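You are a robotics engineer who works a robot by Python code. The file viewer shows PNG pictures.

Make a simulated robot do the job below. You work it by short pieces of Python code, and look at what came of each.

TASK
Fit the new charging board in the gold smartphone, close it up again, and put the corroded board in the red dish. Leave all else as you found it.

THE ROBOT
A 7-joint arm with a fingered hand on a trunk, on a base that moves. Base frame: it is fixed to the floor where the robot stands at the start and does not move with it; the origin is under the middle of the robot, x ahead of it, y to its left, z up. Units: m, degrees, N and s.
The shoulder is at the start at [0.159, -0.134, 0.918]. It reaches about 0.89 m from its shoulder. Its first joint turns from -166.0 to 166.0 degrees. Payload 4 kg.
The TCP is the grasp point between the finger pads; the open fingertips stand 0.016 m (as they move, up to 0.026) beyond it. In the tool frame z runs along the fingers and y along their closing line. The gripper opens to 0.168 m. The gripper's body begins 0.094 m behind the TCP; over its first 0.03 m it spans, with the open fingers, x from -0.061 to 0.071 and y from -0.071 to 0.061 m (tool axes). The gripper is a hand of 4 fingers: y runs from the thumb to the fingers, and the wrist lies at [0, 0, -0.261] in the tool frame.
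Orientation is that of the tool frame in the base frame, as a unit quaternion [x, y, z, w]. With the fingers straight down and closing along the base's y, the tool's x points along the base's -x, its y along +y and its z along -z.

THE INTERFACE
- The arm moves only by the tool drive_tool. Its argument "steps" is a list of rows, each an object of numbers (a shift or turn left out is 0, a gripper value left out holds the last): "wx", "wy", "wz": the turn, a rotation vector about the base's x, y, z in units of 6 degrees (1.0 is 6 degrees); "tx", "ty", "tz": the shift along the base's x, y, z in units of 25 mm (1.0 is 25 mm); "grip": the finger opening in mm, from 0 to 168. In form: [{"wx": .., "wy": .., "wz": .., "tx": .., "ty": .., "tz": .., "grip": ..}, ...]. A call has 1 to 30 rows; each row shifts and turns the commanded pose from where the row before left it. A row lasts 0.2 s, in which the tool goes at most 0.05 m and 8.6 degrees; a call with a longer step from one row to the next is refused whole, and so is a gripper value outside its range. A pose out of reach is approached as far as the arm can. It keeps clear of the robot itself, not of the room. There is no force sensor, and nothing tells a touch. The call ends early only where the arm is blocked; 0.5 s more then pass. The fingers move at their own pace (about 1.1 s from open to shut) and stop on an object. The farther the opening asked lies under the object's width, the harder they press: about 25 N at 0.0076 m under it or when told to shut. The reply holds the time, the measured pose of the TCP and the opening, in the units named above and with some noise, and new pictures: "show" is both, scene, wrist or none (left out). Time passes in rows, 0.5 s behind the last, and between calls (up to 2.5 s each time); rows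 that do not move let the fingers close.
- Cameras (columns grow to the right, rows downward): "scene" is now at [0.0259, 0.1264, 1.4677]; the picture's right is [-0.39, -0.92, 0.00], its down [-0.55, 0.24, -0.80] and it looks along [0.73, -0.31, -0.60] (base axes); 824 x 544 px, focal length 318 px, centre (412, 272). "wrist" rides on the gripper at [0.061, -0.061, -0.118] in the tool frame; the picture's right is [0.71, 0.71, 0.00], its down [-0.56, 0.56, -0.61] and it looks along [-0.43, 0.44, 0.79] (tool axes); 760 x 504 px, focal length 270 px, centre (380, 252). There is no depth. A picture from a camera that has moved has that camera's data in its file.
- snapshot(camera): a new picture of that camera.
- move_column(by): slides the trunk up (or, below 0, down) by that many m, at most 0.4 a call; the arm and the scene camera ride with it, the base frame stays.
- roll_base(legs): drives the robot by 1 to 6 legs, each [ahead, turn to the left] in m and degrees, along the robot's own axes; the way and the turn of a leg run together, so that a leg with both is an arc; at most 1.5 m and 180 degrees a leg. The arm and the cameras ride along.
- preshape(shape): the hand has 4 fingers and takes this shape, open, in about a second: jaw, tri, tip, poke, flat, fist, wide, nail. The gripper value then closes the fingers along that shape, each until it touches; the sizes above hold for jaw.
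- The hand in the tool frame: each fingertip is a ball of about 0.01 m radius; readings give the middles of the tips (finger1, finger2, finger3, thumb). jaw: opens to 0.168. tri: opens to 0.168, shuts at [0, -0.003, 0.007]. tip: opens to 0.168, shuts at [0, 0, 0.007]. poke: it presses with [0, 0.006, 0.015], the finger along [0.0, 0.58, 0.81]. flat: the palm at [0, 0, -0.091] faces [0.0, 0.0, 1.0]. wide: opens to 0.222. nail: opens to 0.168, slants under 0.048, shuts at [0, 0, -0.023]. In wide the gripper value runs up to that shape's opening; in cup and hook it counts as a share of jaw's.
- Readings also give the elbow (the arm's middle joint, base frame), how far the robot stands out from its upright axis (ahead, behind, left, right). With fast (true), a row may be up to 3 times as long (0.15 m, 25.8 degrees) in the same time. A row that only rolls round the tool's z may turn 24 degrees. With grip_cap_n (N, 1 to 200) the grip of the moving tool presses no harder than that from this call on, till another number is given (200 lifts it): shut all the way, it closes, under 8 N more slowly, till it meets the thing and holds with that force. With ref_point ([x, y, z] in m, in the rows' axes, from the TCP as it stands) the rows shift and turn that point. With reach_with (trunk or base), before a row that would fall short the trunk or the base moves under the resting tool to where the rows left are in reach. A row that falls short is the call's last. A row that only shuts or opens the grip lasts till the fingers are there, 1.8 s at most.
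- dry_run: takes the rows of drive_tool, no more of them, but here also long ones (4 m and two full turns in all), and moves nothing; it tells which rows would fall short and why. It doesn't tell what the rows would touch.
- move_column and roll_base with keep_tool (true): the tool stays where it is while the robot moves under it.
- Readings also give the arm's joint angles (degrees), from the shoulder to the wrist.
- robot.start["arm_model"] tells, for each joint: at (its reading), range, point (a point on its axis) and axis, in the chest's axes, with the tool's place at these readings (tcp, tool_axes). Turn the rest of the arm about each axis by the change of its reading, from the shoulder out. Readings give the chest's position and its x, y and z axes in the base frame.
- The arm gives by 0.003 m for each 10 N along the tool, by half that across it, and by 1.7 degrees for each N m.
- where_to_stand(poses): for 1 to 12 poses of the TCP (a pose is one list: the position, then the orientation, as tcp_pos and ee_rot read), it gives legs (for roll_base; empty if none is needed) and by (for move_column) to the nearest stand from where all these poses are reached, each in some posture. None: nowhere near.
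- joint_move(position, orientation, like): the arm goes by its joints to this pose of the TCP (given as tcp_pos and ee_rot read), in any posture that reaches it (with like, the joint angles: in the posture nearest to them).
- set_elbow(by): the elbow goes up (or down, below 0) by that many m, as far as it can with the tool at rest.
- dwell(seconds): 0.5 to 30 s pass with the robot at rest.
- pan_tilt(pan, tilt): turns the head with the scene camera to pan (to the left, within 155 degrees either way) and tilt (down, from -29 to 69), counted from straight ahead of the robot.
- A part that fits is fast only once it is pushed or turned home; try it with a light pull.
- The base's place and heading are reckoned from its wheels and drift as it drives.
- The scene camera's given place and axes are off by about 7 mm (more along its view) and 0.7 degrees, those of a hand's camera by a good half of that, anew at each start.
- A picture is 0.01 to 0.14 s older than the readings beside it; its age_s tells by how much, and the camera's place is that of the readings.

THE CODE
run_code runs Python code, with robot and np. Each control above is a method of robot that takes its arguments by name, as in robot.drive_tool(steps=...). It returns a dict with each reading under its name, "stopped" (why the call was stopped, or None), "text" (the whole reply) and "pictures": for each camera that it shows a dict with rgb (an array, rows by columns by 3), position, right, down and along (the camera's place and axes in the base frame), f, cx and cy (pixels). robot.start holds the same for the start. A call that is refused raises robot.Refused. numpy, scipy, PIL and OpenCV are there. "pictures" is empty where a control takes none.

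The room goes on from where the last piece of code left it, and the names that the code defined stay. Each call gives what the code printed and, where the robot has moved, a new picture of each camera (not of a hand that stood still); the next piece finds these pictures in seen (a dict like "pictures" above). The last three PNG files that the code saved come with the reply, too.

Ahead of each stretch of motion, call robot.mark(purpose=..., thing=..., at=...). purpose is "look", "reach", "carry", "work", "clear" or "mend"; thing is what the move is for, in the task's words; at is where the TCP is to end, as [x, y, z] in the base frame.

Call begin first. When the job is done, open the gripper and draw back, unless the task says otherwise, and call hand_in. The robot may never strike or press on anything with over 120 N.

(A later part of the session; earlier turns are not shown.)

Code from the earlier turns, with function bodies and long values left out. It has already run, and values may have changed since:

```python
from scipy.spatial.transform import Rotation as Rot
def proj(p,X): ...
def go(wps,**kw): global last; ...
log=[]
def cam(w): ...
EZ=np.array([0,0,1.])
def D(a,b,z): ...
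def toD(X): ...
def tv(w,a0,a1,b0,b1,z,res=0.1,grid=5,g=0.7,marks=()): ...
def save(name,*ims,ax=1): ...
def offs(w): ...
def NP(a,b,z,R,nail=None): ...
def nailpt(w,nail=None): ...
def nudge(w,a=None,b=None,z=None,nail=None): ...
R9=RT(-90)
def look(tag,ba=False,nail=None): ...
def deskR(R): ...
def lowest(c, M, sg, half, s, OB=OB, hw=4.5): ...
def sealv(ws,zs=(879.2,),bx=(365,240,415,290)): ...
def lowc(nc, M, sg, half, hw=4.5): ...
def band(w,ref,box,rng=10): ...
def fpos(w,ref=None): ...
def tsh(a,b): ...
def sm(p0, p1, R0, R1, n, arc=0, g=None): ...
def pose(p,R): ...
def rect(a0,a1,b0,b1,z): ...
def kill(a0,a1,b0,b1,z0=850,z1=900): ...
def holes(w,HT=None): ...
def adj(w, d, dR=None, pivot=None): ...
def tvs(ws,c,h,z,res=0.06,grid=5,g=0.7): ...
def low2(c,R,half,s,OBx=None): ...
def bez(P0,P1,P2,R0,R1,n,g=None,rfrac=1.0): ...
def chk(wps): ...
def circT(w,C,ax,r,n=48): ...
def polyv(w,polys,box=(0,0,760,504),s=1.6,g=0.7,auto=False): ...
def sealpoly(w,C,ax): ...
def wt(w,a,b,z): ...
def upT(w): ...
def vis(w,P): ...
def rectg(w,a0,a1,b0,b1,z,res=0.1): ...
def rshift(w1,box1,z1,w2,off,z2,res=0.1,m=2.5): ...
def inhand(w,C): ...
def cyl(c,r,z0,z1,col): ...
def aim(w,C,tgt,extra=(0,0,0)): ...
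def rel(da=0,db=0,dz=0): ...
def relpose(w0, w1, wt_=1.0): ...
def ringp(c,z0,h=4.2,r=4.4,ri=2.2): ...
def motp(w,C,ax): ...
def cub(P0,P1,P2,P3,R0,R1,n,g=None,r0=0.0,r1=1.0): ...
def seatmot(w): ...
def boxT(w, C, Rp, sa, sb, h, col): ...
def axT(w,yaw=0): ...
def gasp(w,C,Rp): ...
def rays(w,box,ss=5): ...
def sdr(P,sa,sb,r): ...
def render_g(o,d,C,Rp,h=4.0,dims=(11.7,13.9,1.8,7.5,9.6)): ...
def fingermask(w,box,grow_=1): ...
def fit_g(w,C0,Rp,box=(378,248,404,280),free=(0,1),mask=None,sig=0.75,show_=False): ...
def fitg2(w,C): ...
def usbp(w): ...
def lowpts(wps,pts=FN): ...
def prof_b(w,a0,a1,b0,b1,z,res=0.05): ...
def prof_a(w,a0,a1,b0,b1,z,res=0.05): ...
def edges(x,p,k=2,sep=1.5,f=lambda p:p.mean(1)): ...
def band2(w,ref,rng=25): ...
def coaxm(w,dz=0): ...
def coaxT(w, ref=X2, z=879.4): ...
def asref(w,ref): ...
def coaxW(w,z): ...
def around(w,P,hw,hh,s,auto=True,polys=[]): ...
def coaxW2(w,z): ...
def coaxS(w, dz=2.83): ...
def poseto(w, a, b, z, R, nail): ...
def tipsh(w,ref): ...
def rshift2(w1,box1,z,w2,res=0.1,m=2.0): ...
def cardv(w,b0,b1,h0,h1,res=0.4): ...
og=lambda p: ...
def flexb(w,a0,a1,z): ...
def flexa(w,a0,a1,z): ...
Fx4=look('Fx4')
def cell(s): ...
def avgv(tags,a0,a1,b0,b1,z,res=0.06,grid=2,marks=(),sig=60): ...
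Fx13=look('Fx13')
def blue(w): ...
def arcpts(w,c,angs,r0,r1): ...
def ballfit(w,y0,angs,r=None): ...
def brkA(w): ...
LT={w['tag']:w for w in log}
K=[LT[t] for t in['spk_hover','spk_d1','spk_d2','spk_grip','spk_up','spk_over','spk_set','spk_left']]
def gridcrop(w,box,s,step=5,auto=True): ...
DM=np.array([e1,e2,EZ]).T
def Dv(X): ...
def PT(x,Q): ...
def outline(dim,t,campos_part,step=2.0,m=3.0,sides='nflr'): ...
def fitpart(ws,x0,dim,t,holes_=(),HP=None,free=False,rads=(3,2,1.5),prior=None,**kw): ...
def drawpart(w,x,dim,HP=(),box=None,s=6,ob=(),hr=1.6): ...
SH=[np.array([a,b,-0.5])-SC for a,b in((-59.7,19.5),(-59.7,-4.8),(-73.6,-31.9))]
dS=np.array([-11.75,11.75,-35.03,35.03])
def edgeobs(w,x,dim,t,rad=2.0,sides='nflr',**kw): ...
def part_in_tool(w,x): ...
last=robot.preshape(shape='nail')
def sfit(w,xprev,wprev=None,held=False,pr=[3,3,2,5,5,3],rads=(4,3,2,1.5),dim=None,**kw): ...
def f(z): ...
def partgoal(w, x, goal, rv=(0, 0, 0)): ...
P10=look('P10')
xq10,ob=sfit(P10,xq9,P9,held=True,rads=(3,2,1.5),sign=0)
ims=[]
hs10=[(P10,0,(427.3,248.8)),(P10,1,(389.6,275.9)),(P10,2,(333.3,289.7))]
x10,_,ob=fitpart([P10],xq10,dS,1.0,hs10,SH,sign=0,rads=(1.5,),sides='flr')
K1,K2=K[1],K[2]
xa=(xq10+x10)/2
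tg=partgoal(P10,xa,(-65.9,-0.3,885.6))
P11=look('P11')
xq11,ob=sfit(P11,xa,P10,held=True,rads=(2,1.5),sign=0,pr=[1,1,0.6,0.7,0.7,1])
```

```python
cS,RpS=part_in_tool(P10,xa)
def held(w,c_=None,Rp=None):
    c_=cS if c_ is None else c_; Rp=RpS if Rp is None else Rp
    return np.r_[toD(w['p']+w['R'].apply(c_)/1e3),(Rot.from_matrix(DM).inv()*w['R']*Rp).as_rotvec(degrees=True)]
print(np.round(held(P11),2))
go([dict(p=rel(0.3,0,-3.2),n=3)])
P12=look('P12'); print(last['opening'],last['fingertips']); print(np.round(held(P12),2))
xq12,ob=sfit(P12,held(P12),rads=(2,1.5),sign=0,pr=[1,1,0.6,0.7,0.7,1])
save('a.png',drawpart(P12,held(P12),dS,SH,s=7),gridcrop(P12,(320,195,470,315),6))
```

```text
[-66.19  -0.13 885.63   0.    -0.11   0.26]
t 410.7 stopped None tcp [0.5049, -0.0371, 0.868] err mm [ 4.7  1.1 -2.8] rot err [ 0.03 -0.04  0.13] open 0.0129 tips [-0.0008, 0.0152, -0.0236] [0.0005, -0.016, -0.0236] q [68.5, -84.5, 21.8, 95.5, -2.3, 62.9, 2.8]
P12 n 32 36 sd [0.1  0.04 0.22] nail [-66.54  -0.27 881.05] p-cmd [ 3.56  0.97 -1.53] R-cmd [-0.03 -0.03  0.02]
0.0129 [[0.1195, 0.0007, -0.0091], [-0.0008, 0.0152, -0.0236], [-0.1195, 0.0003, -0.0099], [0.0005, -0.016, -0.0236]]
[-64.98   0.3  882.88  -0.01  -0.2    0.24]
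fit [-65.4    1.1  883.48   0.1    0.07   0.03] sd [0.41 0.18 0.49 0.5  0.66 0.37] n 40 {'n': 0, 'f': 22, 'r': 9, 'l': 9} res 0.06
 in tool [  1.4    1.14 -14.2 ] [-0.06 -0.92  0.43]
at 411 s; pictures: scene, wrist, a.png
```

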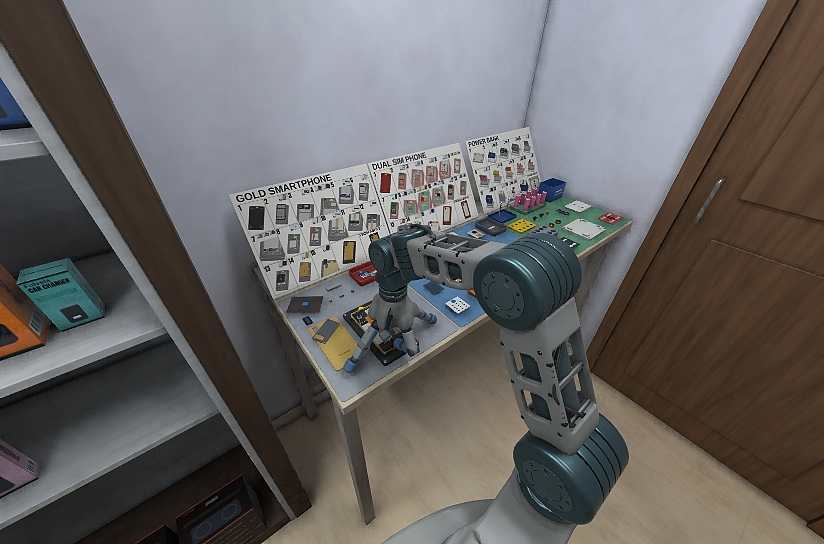

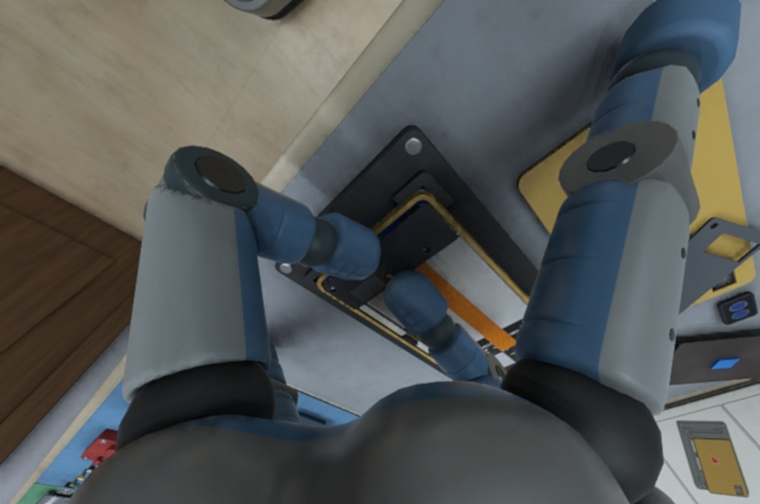

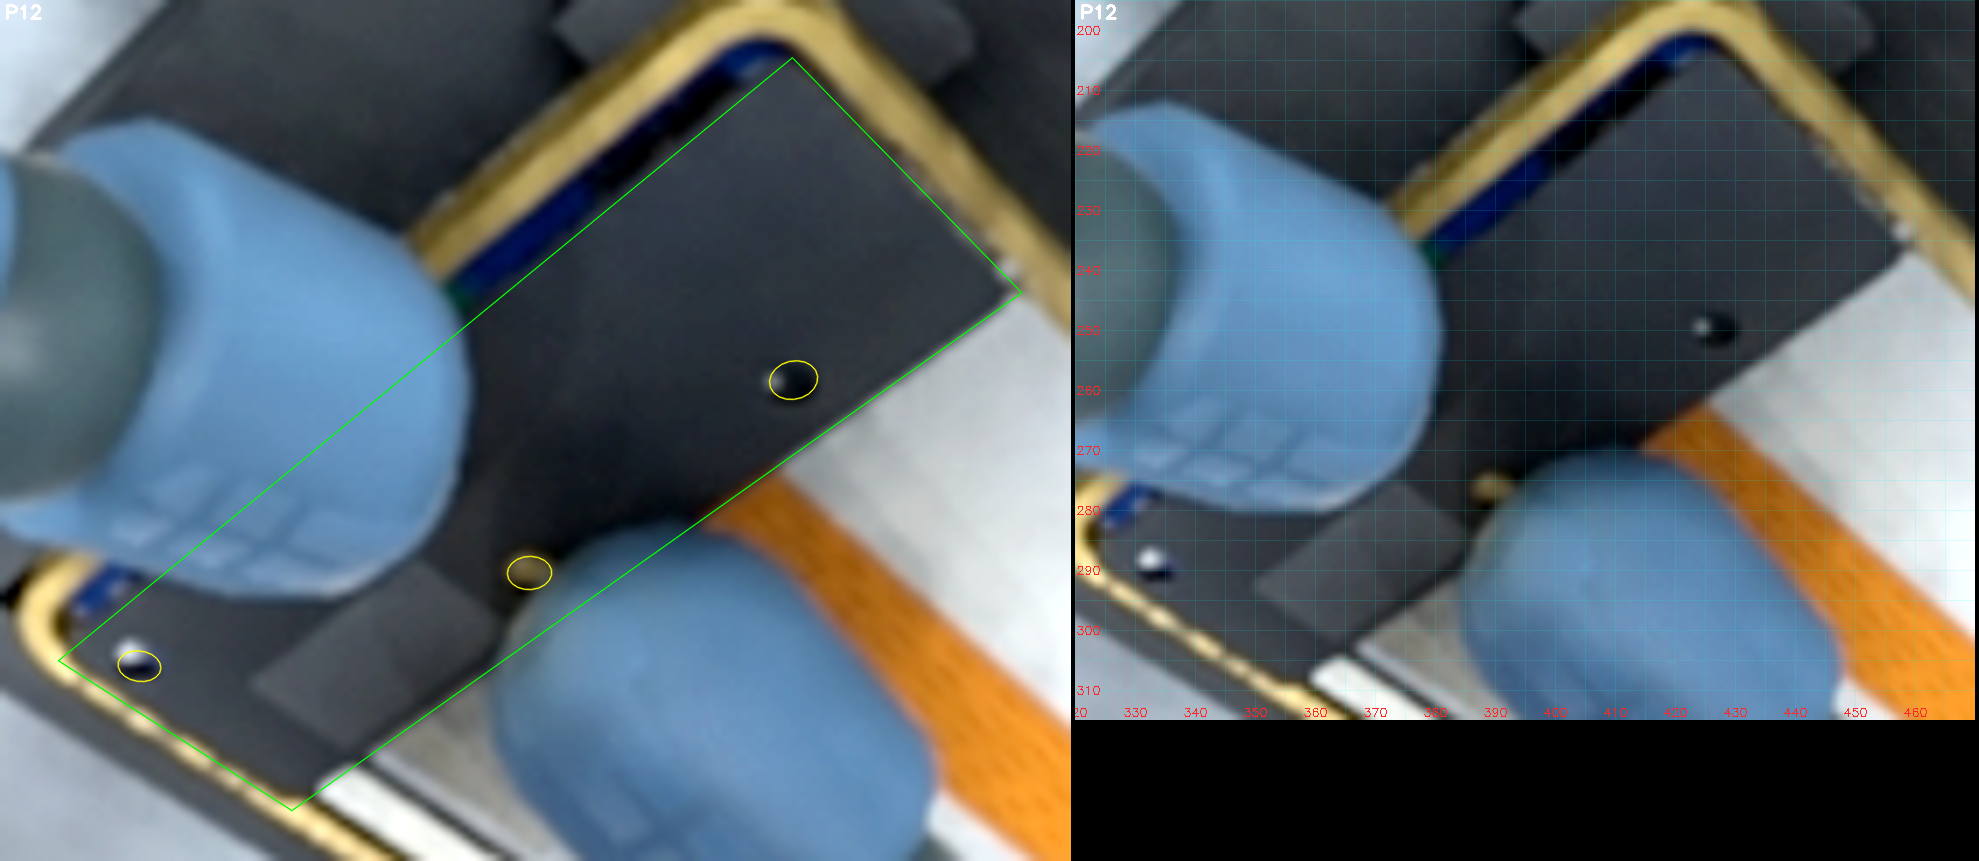

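```python
go([dict(p=rel(-0.65,-0.6,0),n=2)])
P13=look('P13'); print(last['opening'],last['fingertips']); print(np.round(held(P13),2))
xq13,ob=sfit(P13,held(P13),rads=(2,1.5),sign=0,pr=[1,1,0.6,0.7,0.7,1])
save('a.png',drawpart(P13,held(P13),dS,SH,s=7),gridcrop(P13,(320,195,470,315),6))
```

```text
t 411.4 stopped None tcp [0.502, -0.0375, 0.8693] err mm [ 2.3  1.4 -1.5] rot err [-0.15  0.1   0.04] open 0.0129 tips [-0.0008, 0.0152, -0.0236] [0.0005, -0.016, -0.0236] q [68.7, -84.7, 21.5, 95.8, -2.3, 62.8, 2.7]
P13 n 30 36 sd [0.09 0.04 0.19] nail [-67.71  -0.45 881.18] p-cmd [ 2.94  1.23 -1.41] R-cmd [-0.06  0.02  0.05]
0.0129 [[0.1195, 0.0007, -0.0091], [-0.0008, 0.0152, -0.0236], [-0.1195, 0.0003, -0.0099], [0.0005, -0.016, -0.0236]]
[-66.15   0.11 883.    -0.02  -0.13   0.27]
fit [-66.72   1.08 883.98  -0.09   0.59   0.  ] sd [0.49 0.18 0.54 0.55 1.12 0.41] n 41 {'n': 0, 'f': 23, 'r': 9, 'l': 9} res 0.14
 in tool [  1.57   0.99 -14.58] [ 0.4  -1.09  0.49]
at 411 s; pictures: scene, wrist, a.png
```

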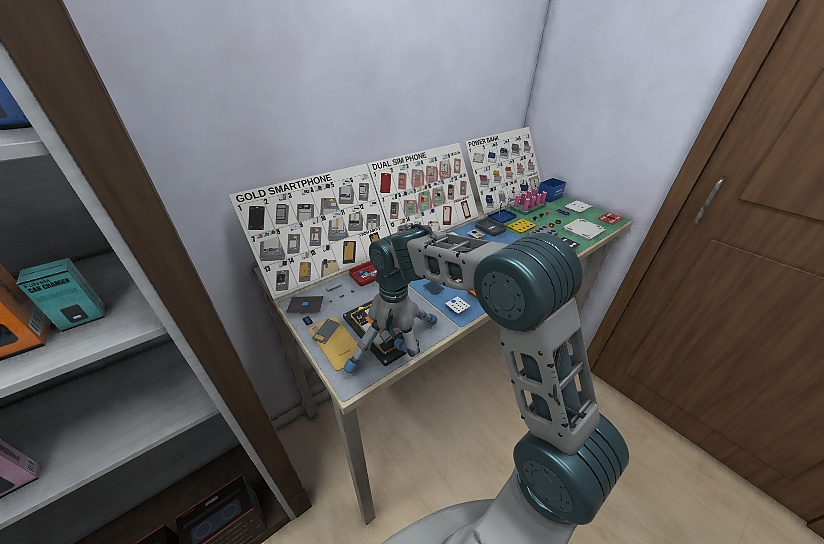

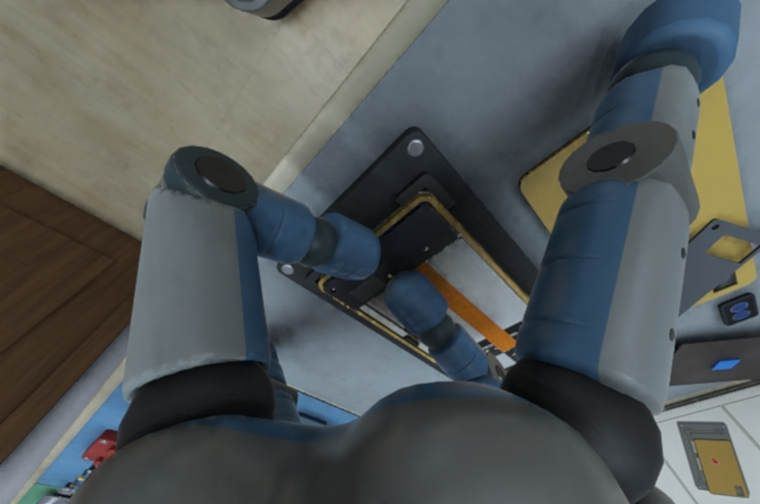

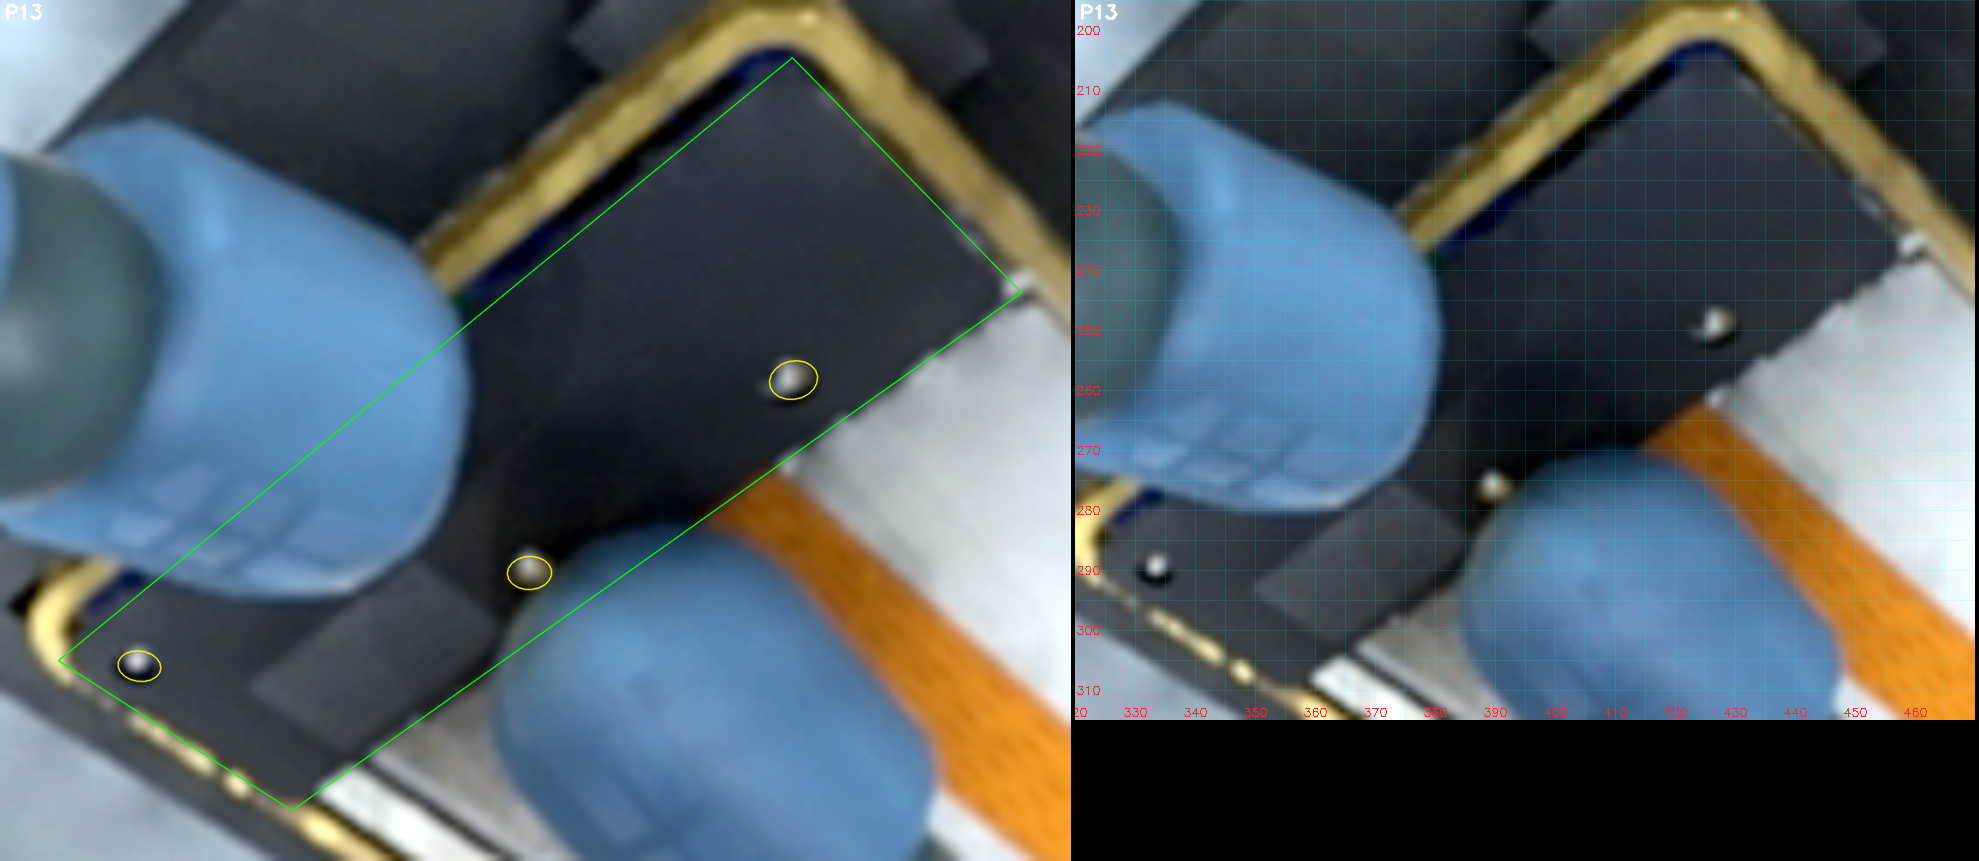

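```python
robot.mark(purpose='work',thing='speaker cover',at=np.round(rel(2.9,1,-4),4).tolist())
go([dict(p=rel(0,-0.55,-0.5),n=1),dict(p=rel(0,-0.55,-2.8),n=2)])
P14=look('P14'); print(last['opening'],last['fingertips']); print(np.round(held(P14),2))
save('a.png',*[tv(w,-86,-44,-42,42,881.4,0.09,5,marks=[(-59.1,19.9),(-59.1,-4.3),(-73.1,-31.2)]) for w in(K2,P14)],ax=0)
```

```text
t 412.3 stopped None tcp [0.5034, -0.0376, 0.8676] err mm [ 3.6  1.9 -0.4] rot err [-0.13 -0.06  0.04] open 0.0132 tips [0.0004, 0.0151, -0.0246] [-0.0001, -0.0159, -0.0238] q [68.7, -84.6, 21.7, 95.9, -2.3, 62.5, 2.6]
P14 n 27 30 sd [0.09 0.04 0.18] nail [-67.3   -0.55 879.32] p-cmd [ 3.24  1.78 -0.47] R-cmd [-0.02 -0.06  0.01]
0.0132 [[0.1195, 0.0007, -0.0091], [0.0004, 0.0151, -0.0246], [-0.1195, 0.0003, -0.0099], [-0.0001, -0.0159, -0.0238]]
[-65.74   0.01 881.14  -0.01  -0.22   0.23]
at 412 s; pictures: scene, wrist, a.png
```

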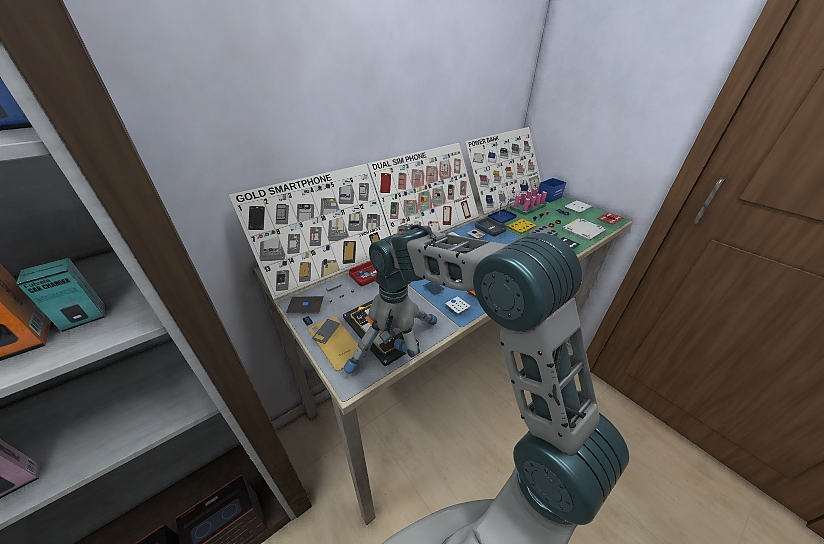

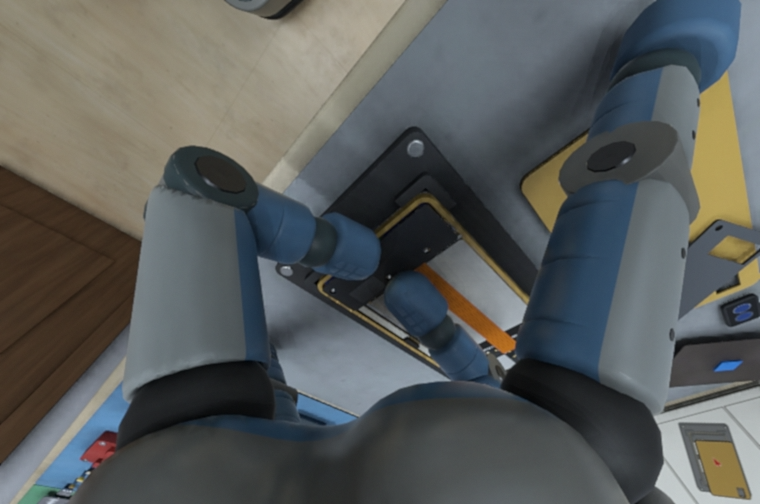

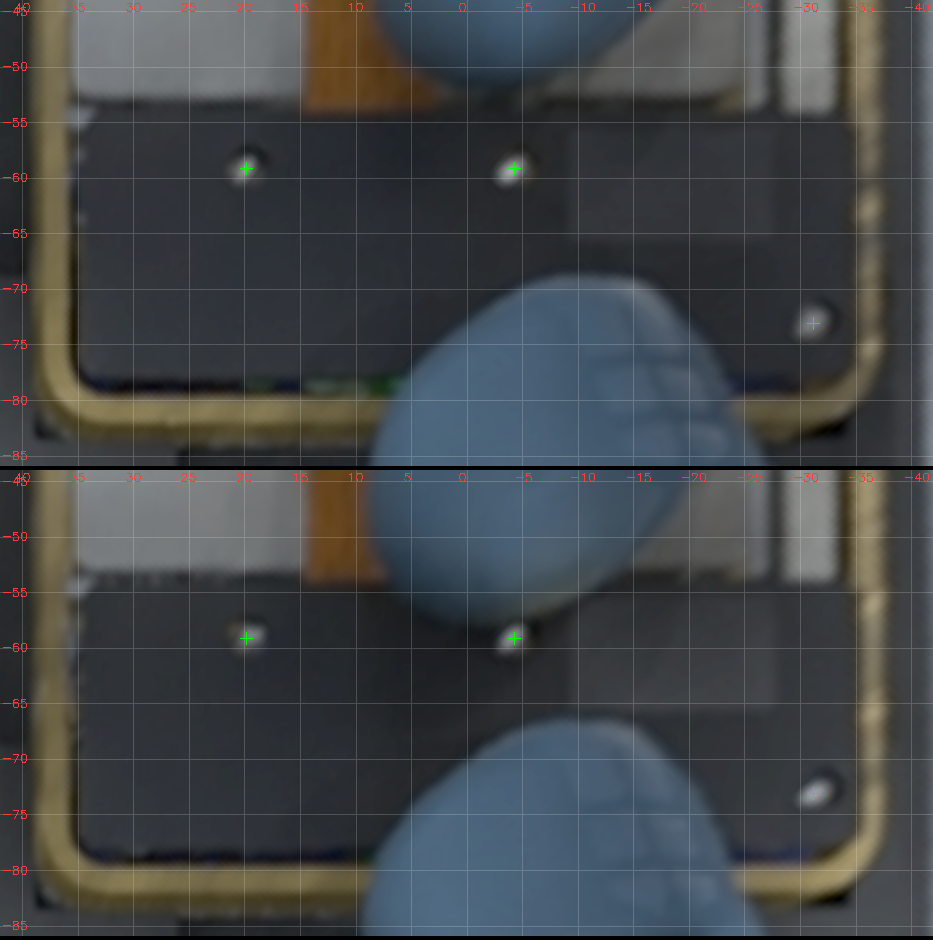

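```python
go([dict(p=rel(0,0,-3.2),n=3)],grip_cap_n=6)
P15=look('P15'); print(last['opening'],last['fingertips']); print(np.round(held(P15),2))
def spkE(w): return [round(float(edges(*prof_a(w,-58,-50,b0,b1,881.4),k=1,f=f)[0][0]),2) for b0,b1,f in((11,13.5,og),(-32,-29.5,lambda p:p.mean(1)))]+[round(float(edges(*prof_b(w,-63,-56,-12,-7,881.4),k=1)[0][0]),2),round(float(edges(*prof_b(w,-63,-56,-30,-25,881.4),k=1)[0][0]),2),round(float(edges(*prof_a(w,-68,-63.5,-26,-20,881.4),k=1)[0][0]),2)]
for w in(K1,K2,P13,P14,P15): print(w['tag'],spkE(w))
save('a.png',*[tv(w,-86,-44,-42,42,881.4,0.09,5,marks=[(-59.1,19.9),(-59.1,-4.3),(-73.1,-31.2)]) for w in(K2,P15)],ax=0)
```

```text
t 413.4 stopped None tcp [0.5036, -0.0378, 0.8671] err mm [3.8 1.7 2.3] rot err [-0.36 -0.17  0.04] open 0.0133 tips [0.0004, 0.0151, -0.0246] [-0.0001, -0.0159, -0.0238] q [68.6, -84.8, 21.7, 96.1, -1.4, 62.2, 2.2]
P15 n 29 32 sd [0.08 0.04 0.16] nail [-67.23  -0.86 878.81] p-cmd [3.43 1.43 2.22] R-cmd [-0.35 -0.28  0.05]
0.0133 [[0.112, -0.0011, -0.0035], [0.0004, 0.0151, -0.0246], [-0.1143, 0.0, -0.0047], [-0.0001, -0.0159, -0.0238]]
[-65.68  -0.28 880.64  -0.38  -0.35   0.27]
spk_d1 [-53.9, -54.0, -9.1, -27.25, -65.7]
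spk_d2 [-53.8, -54.0, -9.15, -27.45, -65.75]
P13 [-53.4, -53.25, -9.8, -28.45, -65.15]
P14 [-53.9, -53.85, -9.35, -27.7, -65.55]
P15 [-53.8, -53.75, -9.45, -27.75, -65.5]
at 413 s; pictures: scene, wrist, a.png
```

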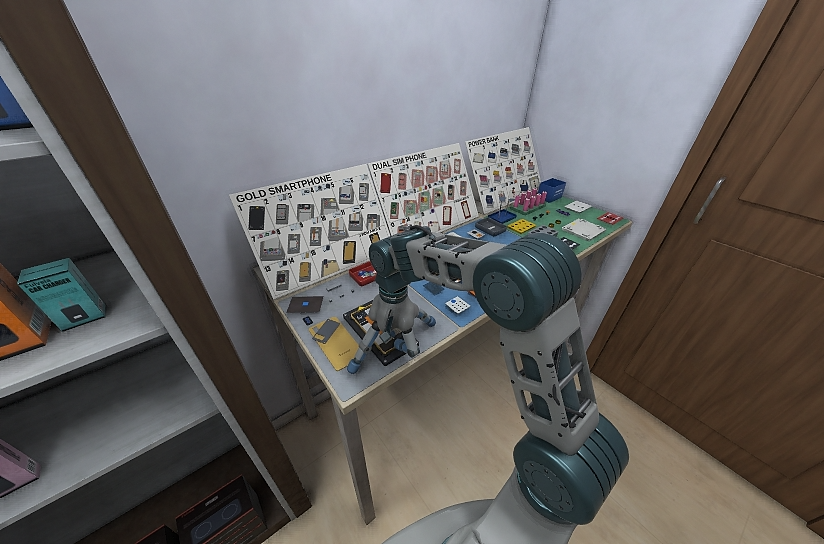

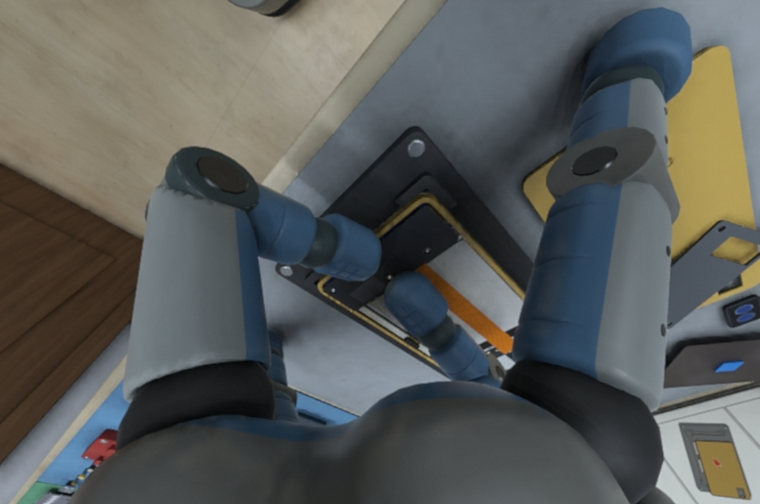

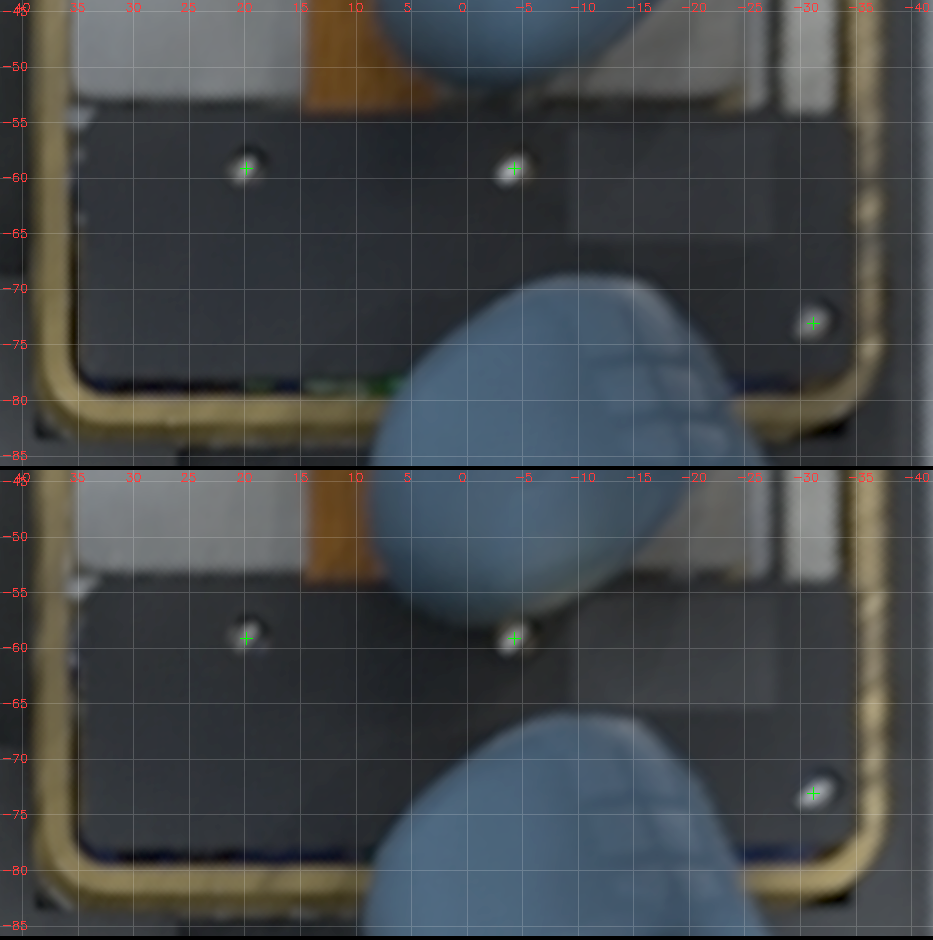

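```python
go([dict(p=rel(0,0,3.2),n=2),dict(g=18,n=1),dict(n=1),dict(p=rel(0.6,0.4,9),n=2)],grip_cap_n=3)
P16=look('P16'); print(spkE(P16))
save('a.png',*[tv(w,-86,-44,-42,42,881.4,0.09,5,marks=[(-59.1,19.9),(-59.1,-4.3),(-73.1,-31.2)]) for w in(K1,P16)],ax=0)
```

```text
t 415.4 stopped None tcp [0.5042, -0.0382, 0.871] err mm [ 3.9  0.7 -2.8] rot err [-0.06  0.03  0.04] open 0.0184 tips [0.0003, 0.0199, -0.022] [0.0001, -0.0189, -0.0237] q [68.4, -84.2, 21.3, 95.7, -2.3, 63.3, 2.6]
P16 n 33 38 sd [0.09 0.04 0.19] nail [-67.68  -1.04 883.7 ] p-cmd [ 2.51  0.67 -1.88] R-cmd [-0.01 -0.02  0.03]
[-53.9, -53.85, -9.2, -27.55, -65.6]
at 415 s; pictures: scene, wrist, a.png
```

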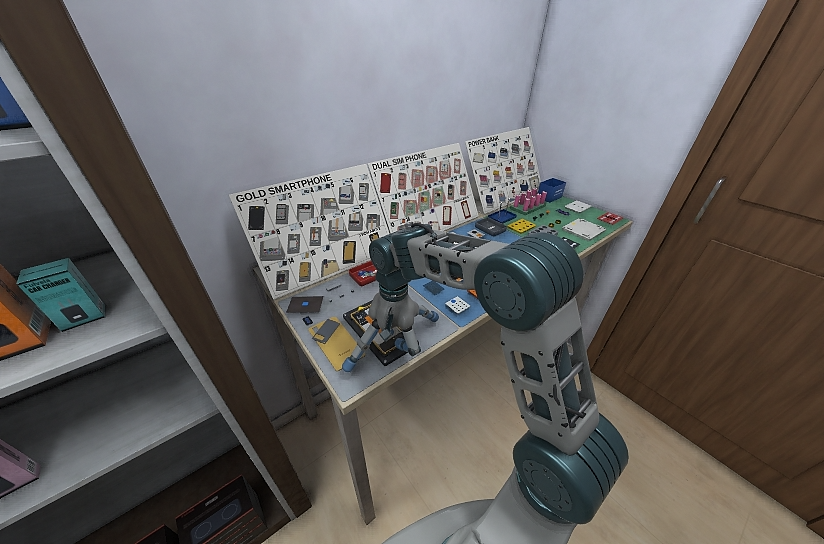

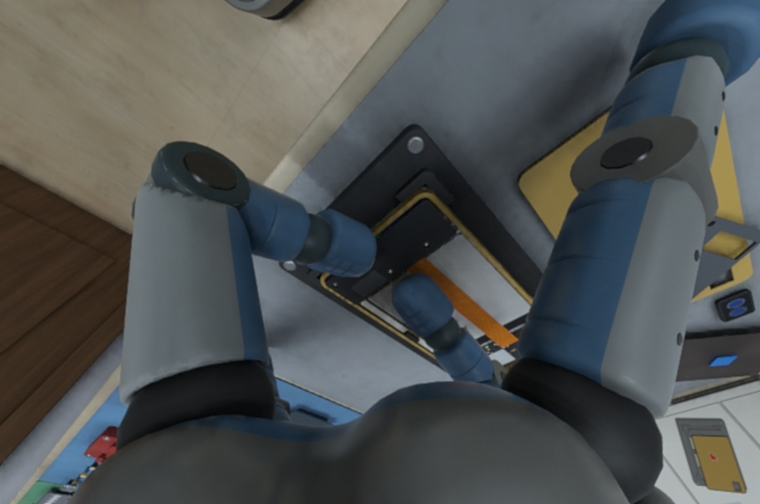

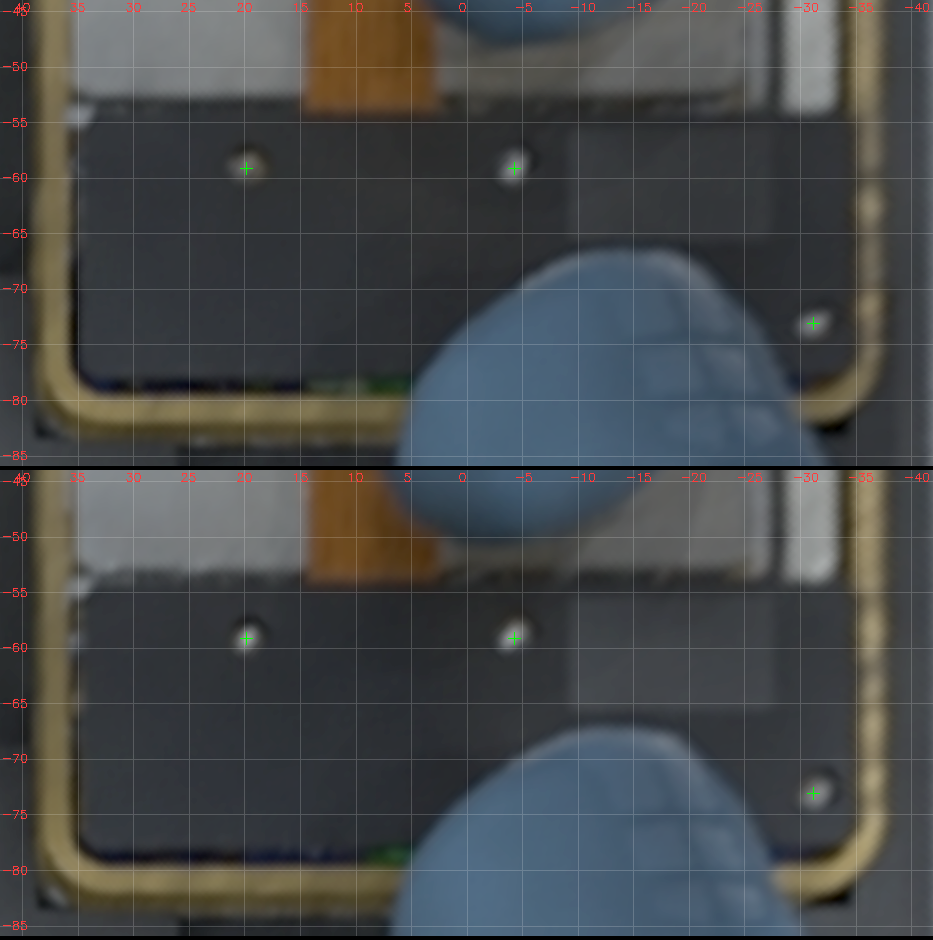

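```python
robot.mark(purpose='work',thing='speaker cover',at=np.round(NP(-66,0,880.3,R9),4).tolist())
p1=nudge(P16,-66.4,0,880.3)
go([dict(p=p1+EZ*0.0035,g=3,n=1),dict(n=1),dict(p=p1,n=2),dict(p=p1-EZ*0.005,n=3)],grip_cap_n=200)
P17=look('P17'); print(spkE(P17),last['fingertips'])
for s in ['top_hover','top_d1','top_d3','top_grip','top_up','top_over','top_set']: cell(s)
```

```text
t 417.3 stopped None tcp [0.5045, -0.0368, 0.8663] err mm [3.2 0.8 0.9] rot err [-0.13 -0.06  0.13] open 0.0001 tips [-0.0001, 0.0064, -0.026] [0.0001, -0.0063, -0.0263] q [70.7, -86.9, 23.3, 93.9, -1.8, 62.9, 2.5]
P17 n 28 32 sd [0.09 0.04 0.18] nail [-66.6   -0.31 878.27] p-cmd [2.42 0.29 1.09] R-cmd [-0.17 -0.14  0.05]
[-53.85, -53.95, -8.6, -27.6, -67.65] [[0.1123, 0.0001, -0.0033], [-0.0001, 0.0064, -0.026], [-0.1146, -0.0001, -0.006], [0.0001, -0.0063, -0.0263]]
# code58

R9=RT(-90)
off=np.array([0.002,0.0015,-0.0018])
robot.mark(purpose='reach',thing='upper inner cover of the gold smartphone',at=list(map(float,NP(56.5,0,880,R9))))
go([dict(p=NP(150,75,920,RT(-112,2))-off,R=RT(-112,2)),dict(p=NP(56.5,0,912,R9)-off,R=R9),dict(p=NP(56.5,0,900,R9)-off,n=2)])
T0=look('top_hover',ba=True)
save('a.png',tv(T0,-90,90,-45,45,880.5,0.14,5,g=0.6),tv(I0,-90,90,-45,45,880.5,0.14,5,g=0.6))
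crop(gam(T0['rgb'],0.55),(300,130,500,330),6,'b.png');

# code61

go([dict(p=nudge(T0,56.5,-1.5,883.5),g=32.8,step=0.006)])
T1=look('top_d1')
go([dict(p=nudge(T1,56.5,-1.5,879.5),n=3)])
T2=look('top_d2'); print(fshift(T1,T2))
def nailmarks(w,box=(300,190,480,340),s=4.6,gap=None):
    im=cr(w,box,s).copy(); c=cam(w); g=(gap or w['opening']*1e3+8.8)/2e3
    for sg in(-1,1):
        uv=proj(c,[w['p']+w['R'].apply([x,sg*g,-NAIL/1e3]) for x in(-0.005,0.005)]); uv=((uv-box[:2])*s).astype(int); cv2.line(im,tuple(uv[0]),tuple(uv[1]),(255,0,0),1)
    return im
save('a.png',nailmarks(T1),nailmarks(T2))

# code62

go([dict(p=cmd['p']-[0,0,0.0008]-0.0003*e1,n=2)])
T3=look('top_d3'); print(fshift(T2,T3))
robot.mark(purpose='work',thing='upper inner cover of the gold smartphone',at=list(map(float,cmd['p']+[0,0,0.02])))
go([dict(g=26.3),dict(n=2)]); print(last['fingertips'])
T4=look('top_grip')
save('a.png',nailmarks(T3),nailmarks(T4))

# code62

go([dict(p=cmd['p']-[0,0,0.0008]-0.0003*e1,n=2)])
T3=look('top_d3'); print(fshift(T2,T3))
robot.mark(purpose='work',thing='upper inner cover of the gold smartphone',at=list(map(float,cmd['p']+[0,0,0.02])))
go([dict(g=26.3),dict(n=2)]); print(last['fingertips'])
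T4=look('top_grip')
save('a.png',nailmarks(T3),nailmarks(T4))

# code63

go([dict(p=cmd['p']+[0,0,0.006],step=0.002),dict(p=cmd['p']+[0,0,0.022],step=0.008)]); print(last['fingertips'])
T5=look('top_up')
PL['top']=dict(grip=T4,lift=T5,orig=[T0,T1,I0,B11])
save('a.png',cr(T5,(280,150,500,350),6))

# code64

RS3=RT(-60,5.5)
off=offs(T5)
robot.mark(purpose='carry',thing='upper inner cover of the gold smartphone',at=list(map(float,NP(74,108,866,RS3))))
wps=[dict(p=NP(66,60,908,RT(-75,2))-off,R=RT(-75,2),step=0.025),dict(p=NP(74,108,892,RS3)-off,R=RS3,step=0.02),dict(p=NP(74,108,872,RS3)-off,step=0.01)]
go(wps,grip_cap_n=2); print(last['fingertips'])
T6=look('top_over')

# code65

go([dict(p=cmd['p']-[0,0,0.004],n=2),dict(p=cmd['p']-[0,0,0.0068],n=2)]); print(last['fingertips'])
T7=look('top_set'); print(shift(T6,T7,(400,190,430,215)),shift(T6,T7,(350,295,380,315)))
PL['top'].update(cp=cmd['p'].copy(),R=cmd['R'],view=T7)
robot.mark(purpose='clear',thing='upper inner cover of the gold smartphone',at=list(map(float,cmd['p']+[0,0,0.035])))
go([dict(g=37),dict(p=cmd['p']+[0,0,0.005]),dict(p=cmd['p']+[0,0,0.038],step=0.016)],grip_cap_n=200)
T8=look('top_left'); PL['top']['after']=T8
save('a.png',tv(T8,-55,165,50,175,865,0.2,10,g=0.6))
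at 417 s; pictures: scene, wrist
```

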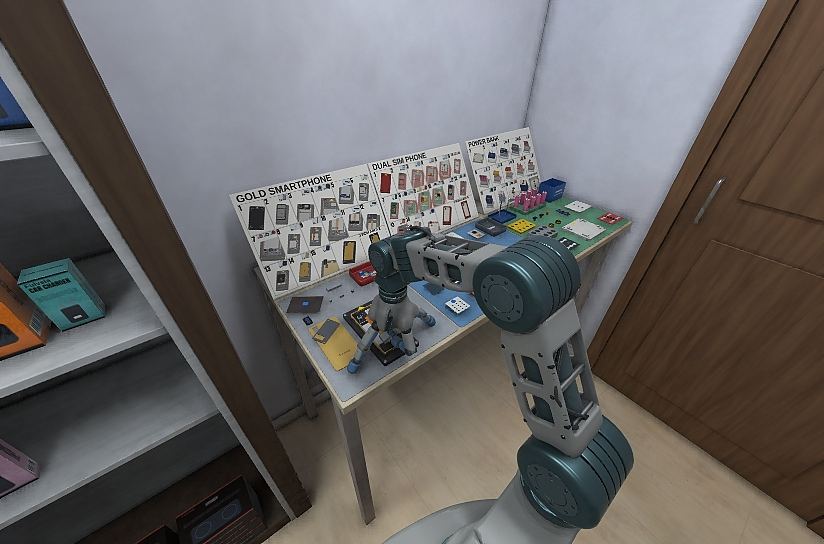

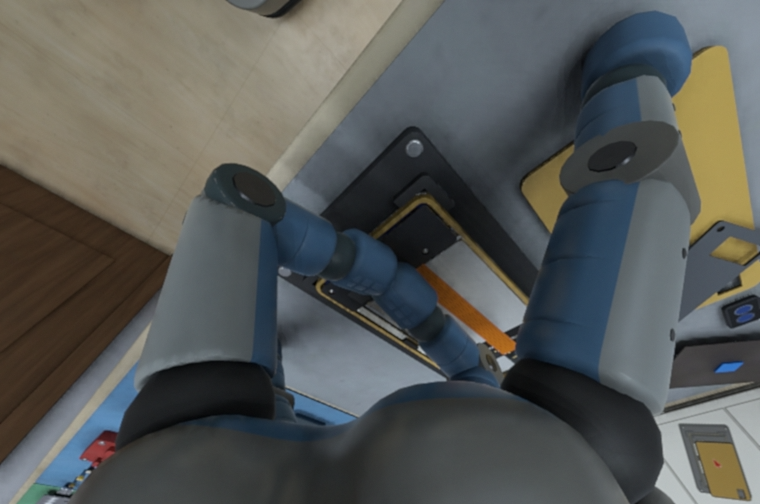

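```python
go([dict(p=rel(0,0,-2.2),n=2)])
P18=look('P18'); print(spkE(P18),last['fingertips'])
LT={w['tag']:w for w in log}
T=[LT[t] for t in['top_hover','top_d1','top_d2','top_d3','top_grip','top_up','top_over','top_set','top_left']]
for w in T: print(w['tag'],np.round(nailpt(w),2),np.round(offs(w)*1e3,2),w['opening'],w['tips'][[1,3]].tolist())
save('a.png',tv(T[0],30,84,-42,42,881.3,0.09,5),tv(T[8],35,115,60,155,866,0.11,5))
save('b.png',gridcrop(T[5],(300,170,490,340),5),gridcrop(T[6],(300,170,490,340),5))
P=D(75,108,866); i8=[i for i,v in enumerate(log) if v is T[8]][0]; c=[]
for w in log[i8:]:
    uv=proj(cam(w),[P])[0]
    if 25<uv[0]<735 and 25<uv[1]<479:
        u,v=int(uv[0]),int(uv[1]); px=w['rgb'][v-2:v+3,u-2:u+3].reshape(-1,3).mean(0)
        if 3<px[2]-px[0]<22 and 50<px.mean()<125: c.append((w['tag'],u,v,np.round(toD(cam(w)['position'])).astype(int).tolist()))
print(c[::3])
```

```text
t 418.2 stopped None tcp [0.5045, -0.0367, 0.8664] err mm [3.2 0.9 3.2] rot err [-0.27 -0.24  0.04] open 0.0001 tips [-0.0001, 0.0064, -0.026] [0.0001, -0.0063, -0.0263] q [70.8, -87.0, 23.2, 94.0, -1.8, 62.7, 2.5]
P18 n 28 33 sd [0.08 0.04 0.17] nail [-66.63  -0.21 878.36] p-cmd [2.4  0.37 3.37] R-cmd [-0.17 -0.32  0.06]
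[-53.9, -53.9, -8.75, -27.7, -67.65] [[0.1117, 0.0, -0.0018], [-0.0001, 0.0064, -0.026], [-0.1147, -0.0002, -0.0049], [0.0001, -0.0063, -0.0263]]
top_hover [ 57.02  -1.63 901.04] [ 2.94  0.06 -0.76] 0.036 [[0.0006, 0.0279, -0.023], [0.0003, -0.0285, -0.0231]]
top_d1 [ 56.07  -0.46 882.34] [ 2.15  0.68 -1.84] 0.0323 [[-0.0002, 0.0265, -0.0229], [0.0003, -0.0266, -0.0234]]
top_d2 [ 56.98  -1.17 879.79] [ 2.4   0.92 -1.56] 0.0323 [[-0.0002, 0.0265, -0.0229], [0.0003, -0.0266, -0.0234]]
top_d3 [ 56.99  -1.14 879.31] [ 2.7   1.02 -1.24] 0.0323 [[-0.0002, 0.0265, -0.0229], [0.0003, -0.0266, -0.0234]]
top_grip [ 56.89  -1.04 879.08] [ 2.58  1.12 -1.47] 0.0289 [[-0.0002, 0.0238, -0.0238], [-0.0006, -0.0231, -0.024]]
top_up [ 57.    -1.21 901.12] [ 2.72  0.95 -1.43] 0.0287 [[-0.0003, 0.0238, -0.0244], [-0.0006, -0.0231, -0.024]]
top_over [ 73.68 107.61 871.58] [ 2.43  0.15 -1.8 ] 0.0288 [[-0.0001, 0.0241, -0.024], [-0.0006, -0.0231, -0.024]]
top_set [ 74.01 108.61 866.04] [ 2.49  1.2  -0.54] 0.0294 [[-0.0002, 0.0232, -0.0248], [-0.0006, -0.0231, -0.024]]
top_left [ 73.92 108.75 903.33] [ 2.38  1.34 -1.26] 0.0369 [[-0.0007, 0.0272, -0.023], [-0.0004, -0.0277, -0.0232]]
[('top_left', 386, 220, [-13, 138, 999]), ('spk_over', 670, 299, [-87, 220, 969]), ('bay1', 359, 349, [-118, -54, 1025]), ('G4', 356, 362, [-119, -53, 1012]), ('G7', 356, 363, [-119, -53, 1010]), ('G10', 444, 402, [-89, -153, 996]), ('F5', 592, 180, [-46, 67, 1014]), ('X1', 683, 154, [-68, 28, 1010]), ('X4', 639, 153, [-47, 45, 1013]), ('Y1', 367, 367, [-151, -58, 965]), ('Y4', 367, 356, [-153, -58, 976]), ('Y8', 379, 367, [-156, -93, 977]), ('Y11', 380, 370, [-155, -95, 974]), ('M2', 338, 345, [-148, -49, 954]), ('M6', 350, 333, [-145, -49, 980]), ('M9', 342, 353, [-149, -47, 958]), ('M12', 340, 348, [-149, -44, 962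]), ('M15', 340, 351, [-150, -45, 960]), ('M18', 336, 341, [-147, -52, 953]), ('M21', 337, 336, [-146, -52, 958]), ('M24', 418, 386, [-158, -160, 978]), ('Z2', 296, 354, [-119, -104, 966]), ('Z5', 297, 354, [-118, -105, 966]), ('Z8', 297, 353, [-119, -105, 967]), ('O1', 359, 376, [-132, -68, 1008]), ('O4', 360, 356, [-132, -67, 1029]), ('N7', 360, 373, [-131, -69, 1011]), ('N10', 360, 374, [-131, -70, 1010]), ('N13', 360, 372, [-131, -69, 1012]), ('S1', 340, 409, [-125, -225, 951]), ('S4', 296, 352, [-119, -106, 970]), ('S7', 296, 354, [-119, -106, 968]), ('S11', 297, 353, [-118, -107, 969]), ('Mo3', 410, 383, [-162, -175, 955]), ('Mo6', 338, 348, [-149, -47, 957]), ('Ga0', 367, 334, [-146, -69, 991]), ('Ga8', 359, 367, [-152, -61, 963]), ('C0', 606, 141, [-48, 44, 1040]), ('C6', 682, 152, [-69, 26, 1013]), ('C9', 681, 152, [-69, 27, 1012]), ('C13', 668, 153, [-70, 29, 1018]), ('C16', 679, 158, [-70, 28, 1012]), ('C19', 681, 143, [-70, 29, 1010]), ('C22', 684, 144, [-70, 30, 1009]), ('C25', 672, 149, [-71, 28, 1016]), ('Fx0', 588, 178, [-47, 67, 1016]), ('Fx13', 589, 190, [-69, 66, 1023]), ('B2', 437, 405, [-89, -151, 993]), ('B5', 357, 360, [-121, -51, 1011]), ('B8', 358, 363, [-122, -52, 1008]), ('P2', 629, 275, [-106, 241, 947]), ('P6', 624, 275, [-106, 239, 956]), ('P11', 676, 275, [-128, 56, 987]), ('P14', 682, 279, [-128, 56, 983]), ('P17', 683, 280, [-127, 57, 982])]
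at 418 s; pictures: scene, wrist, a.png, b.png
```

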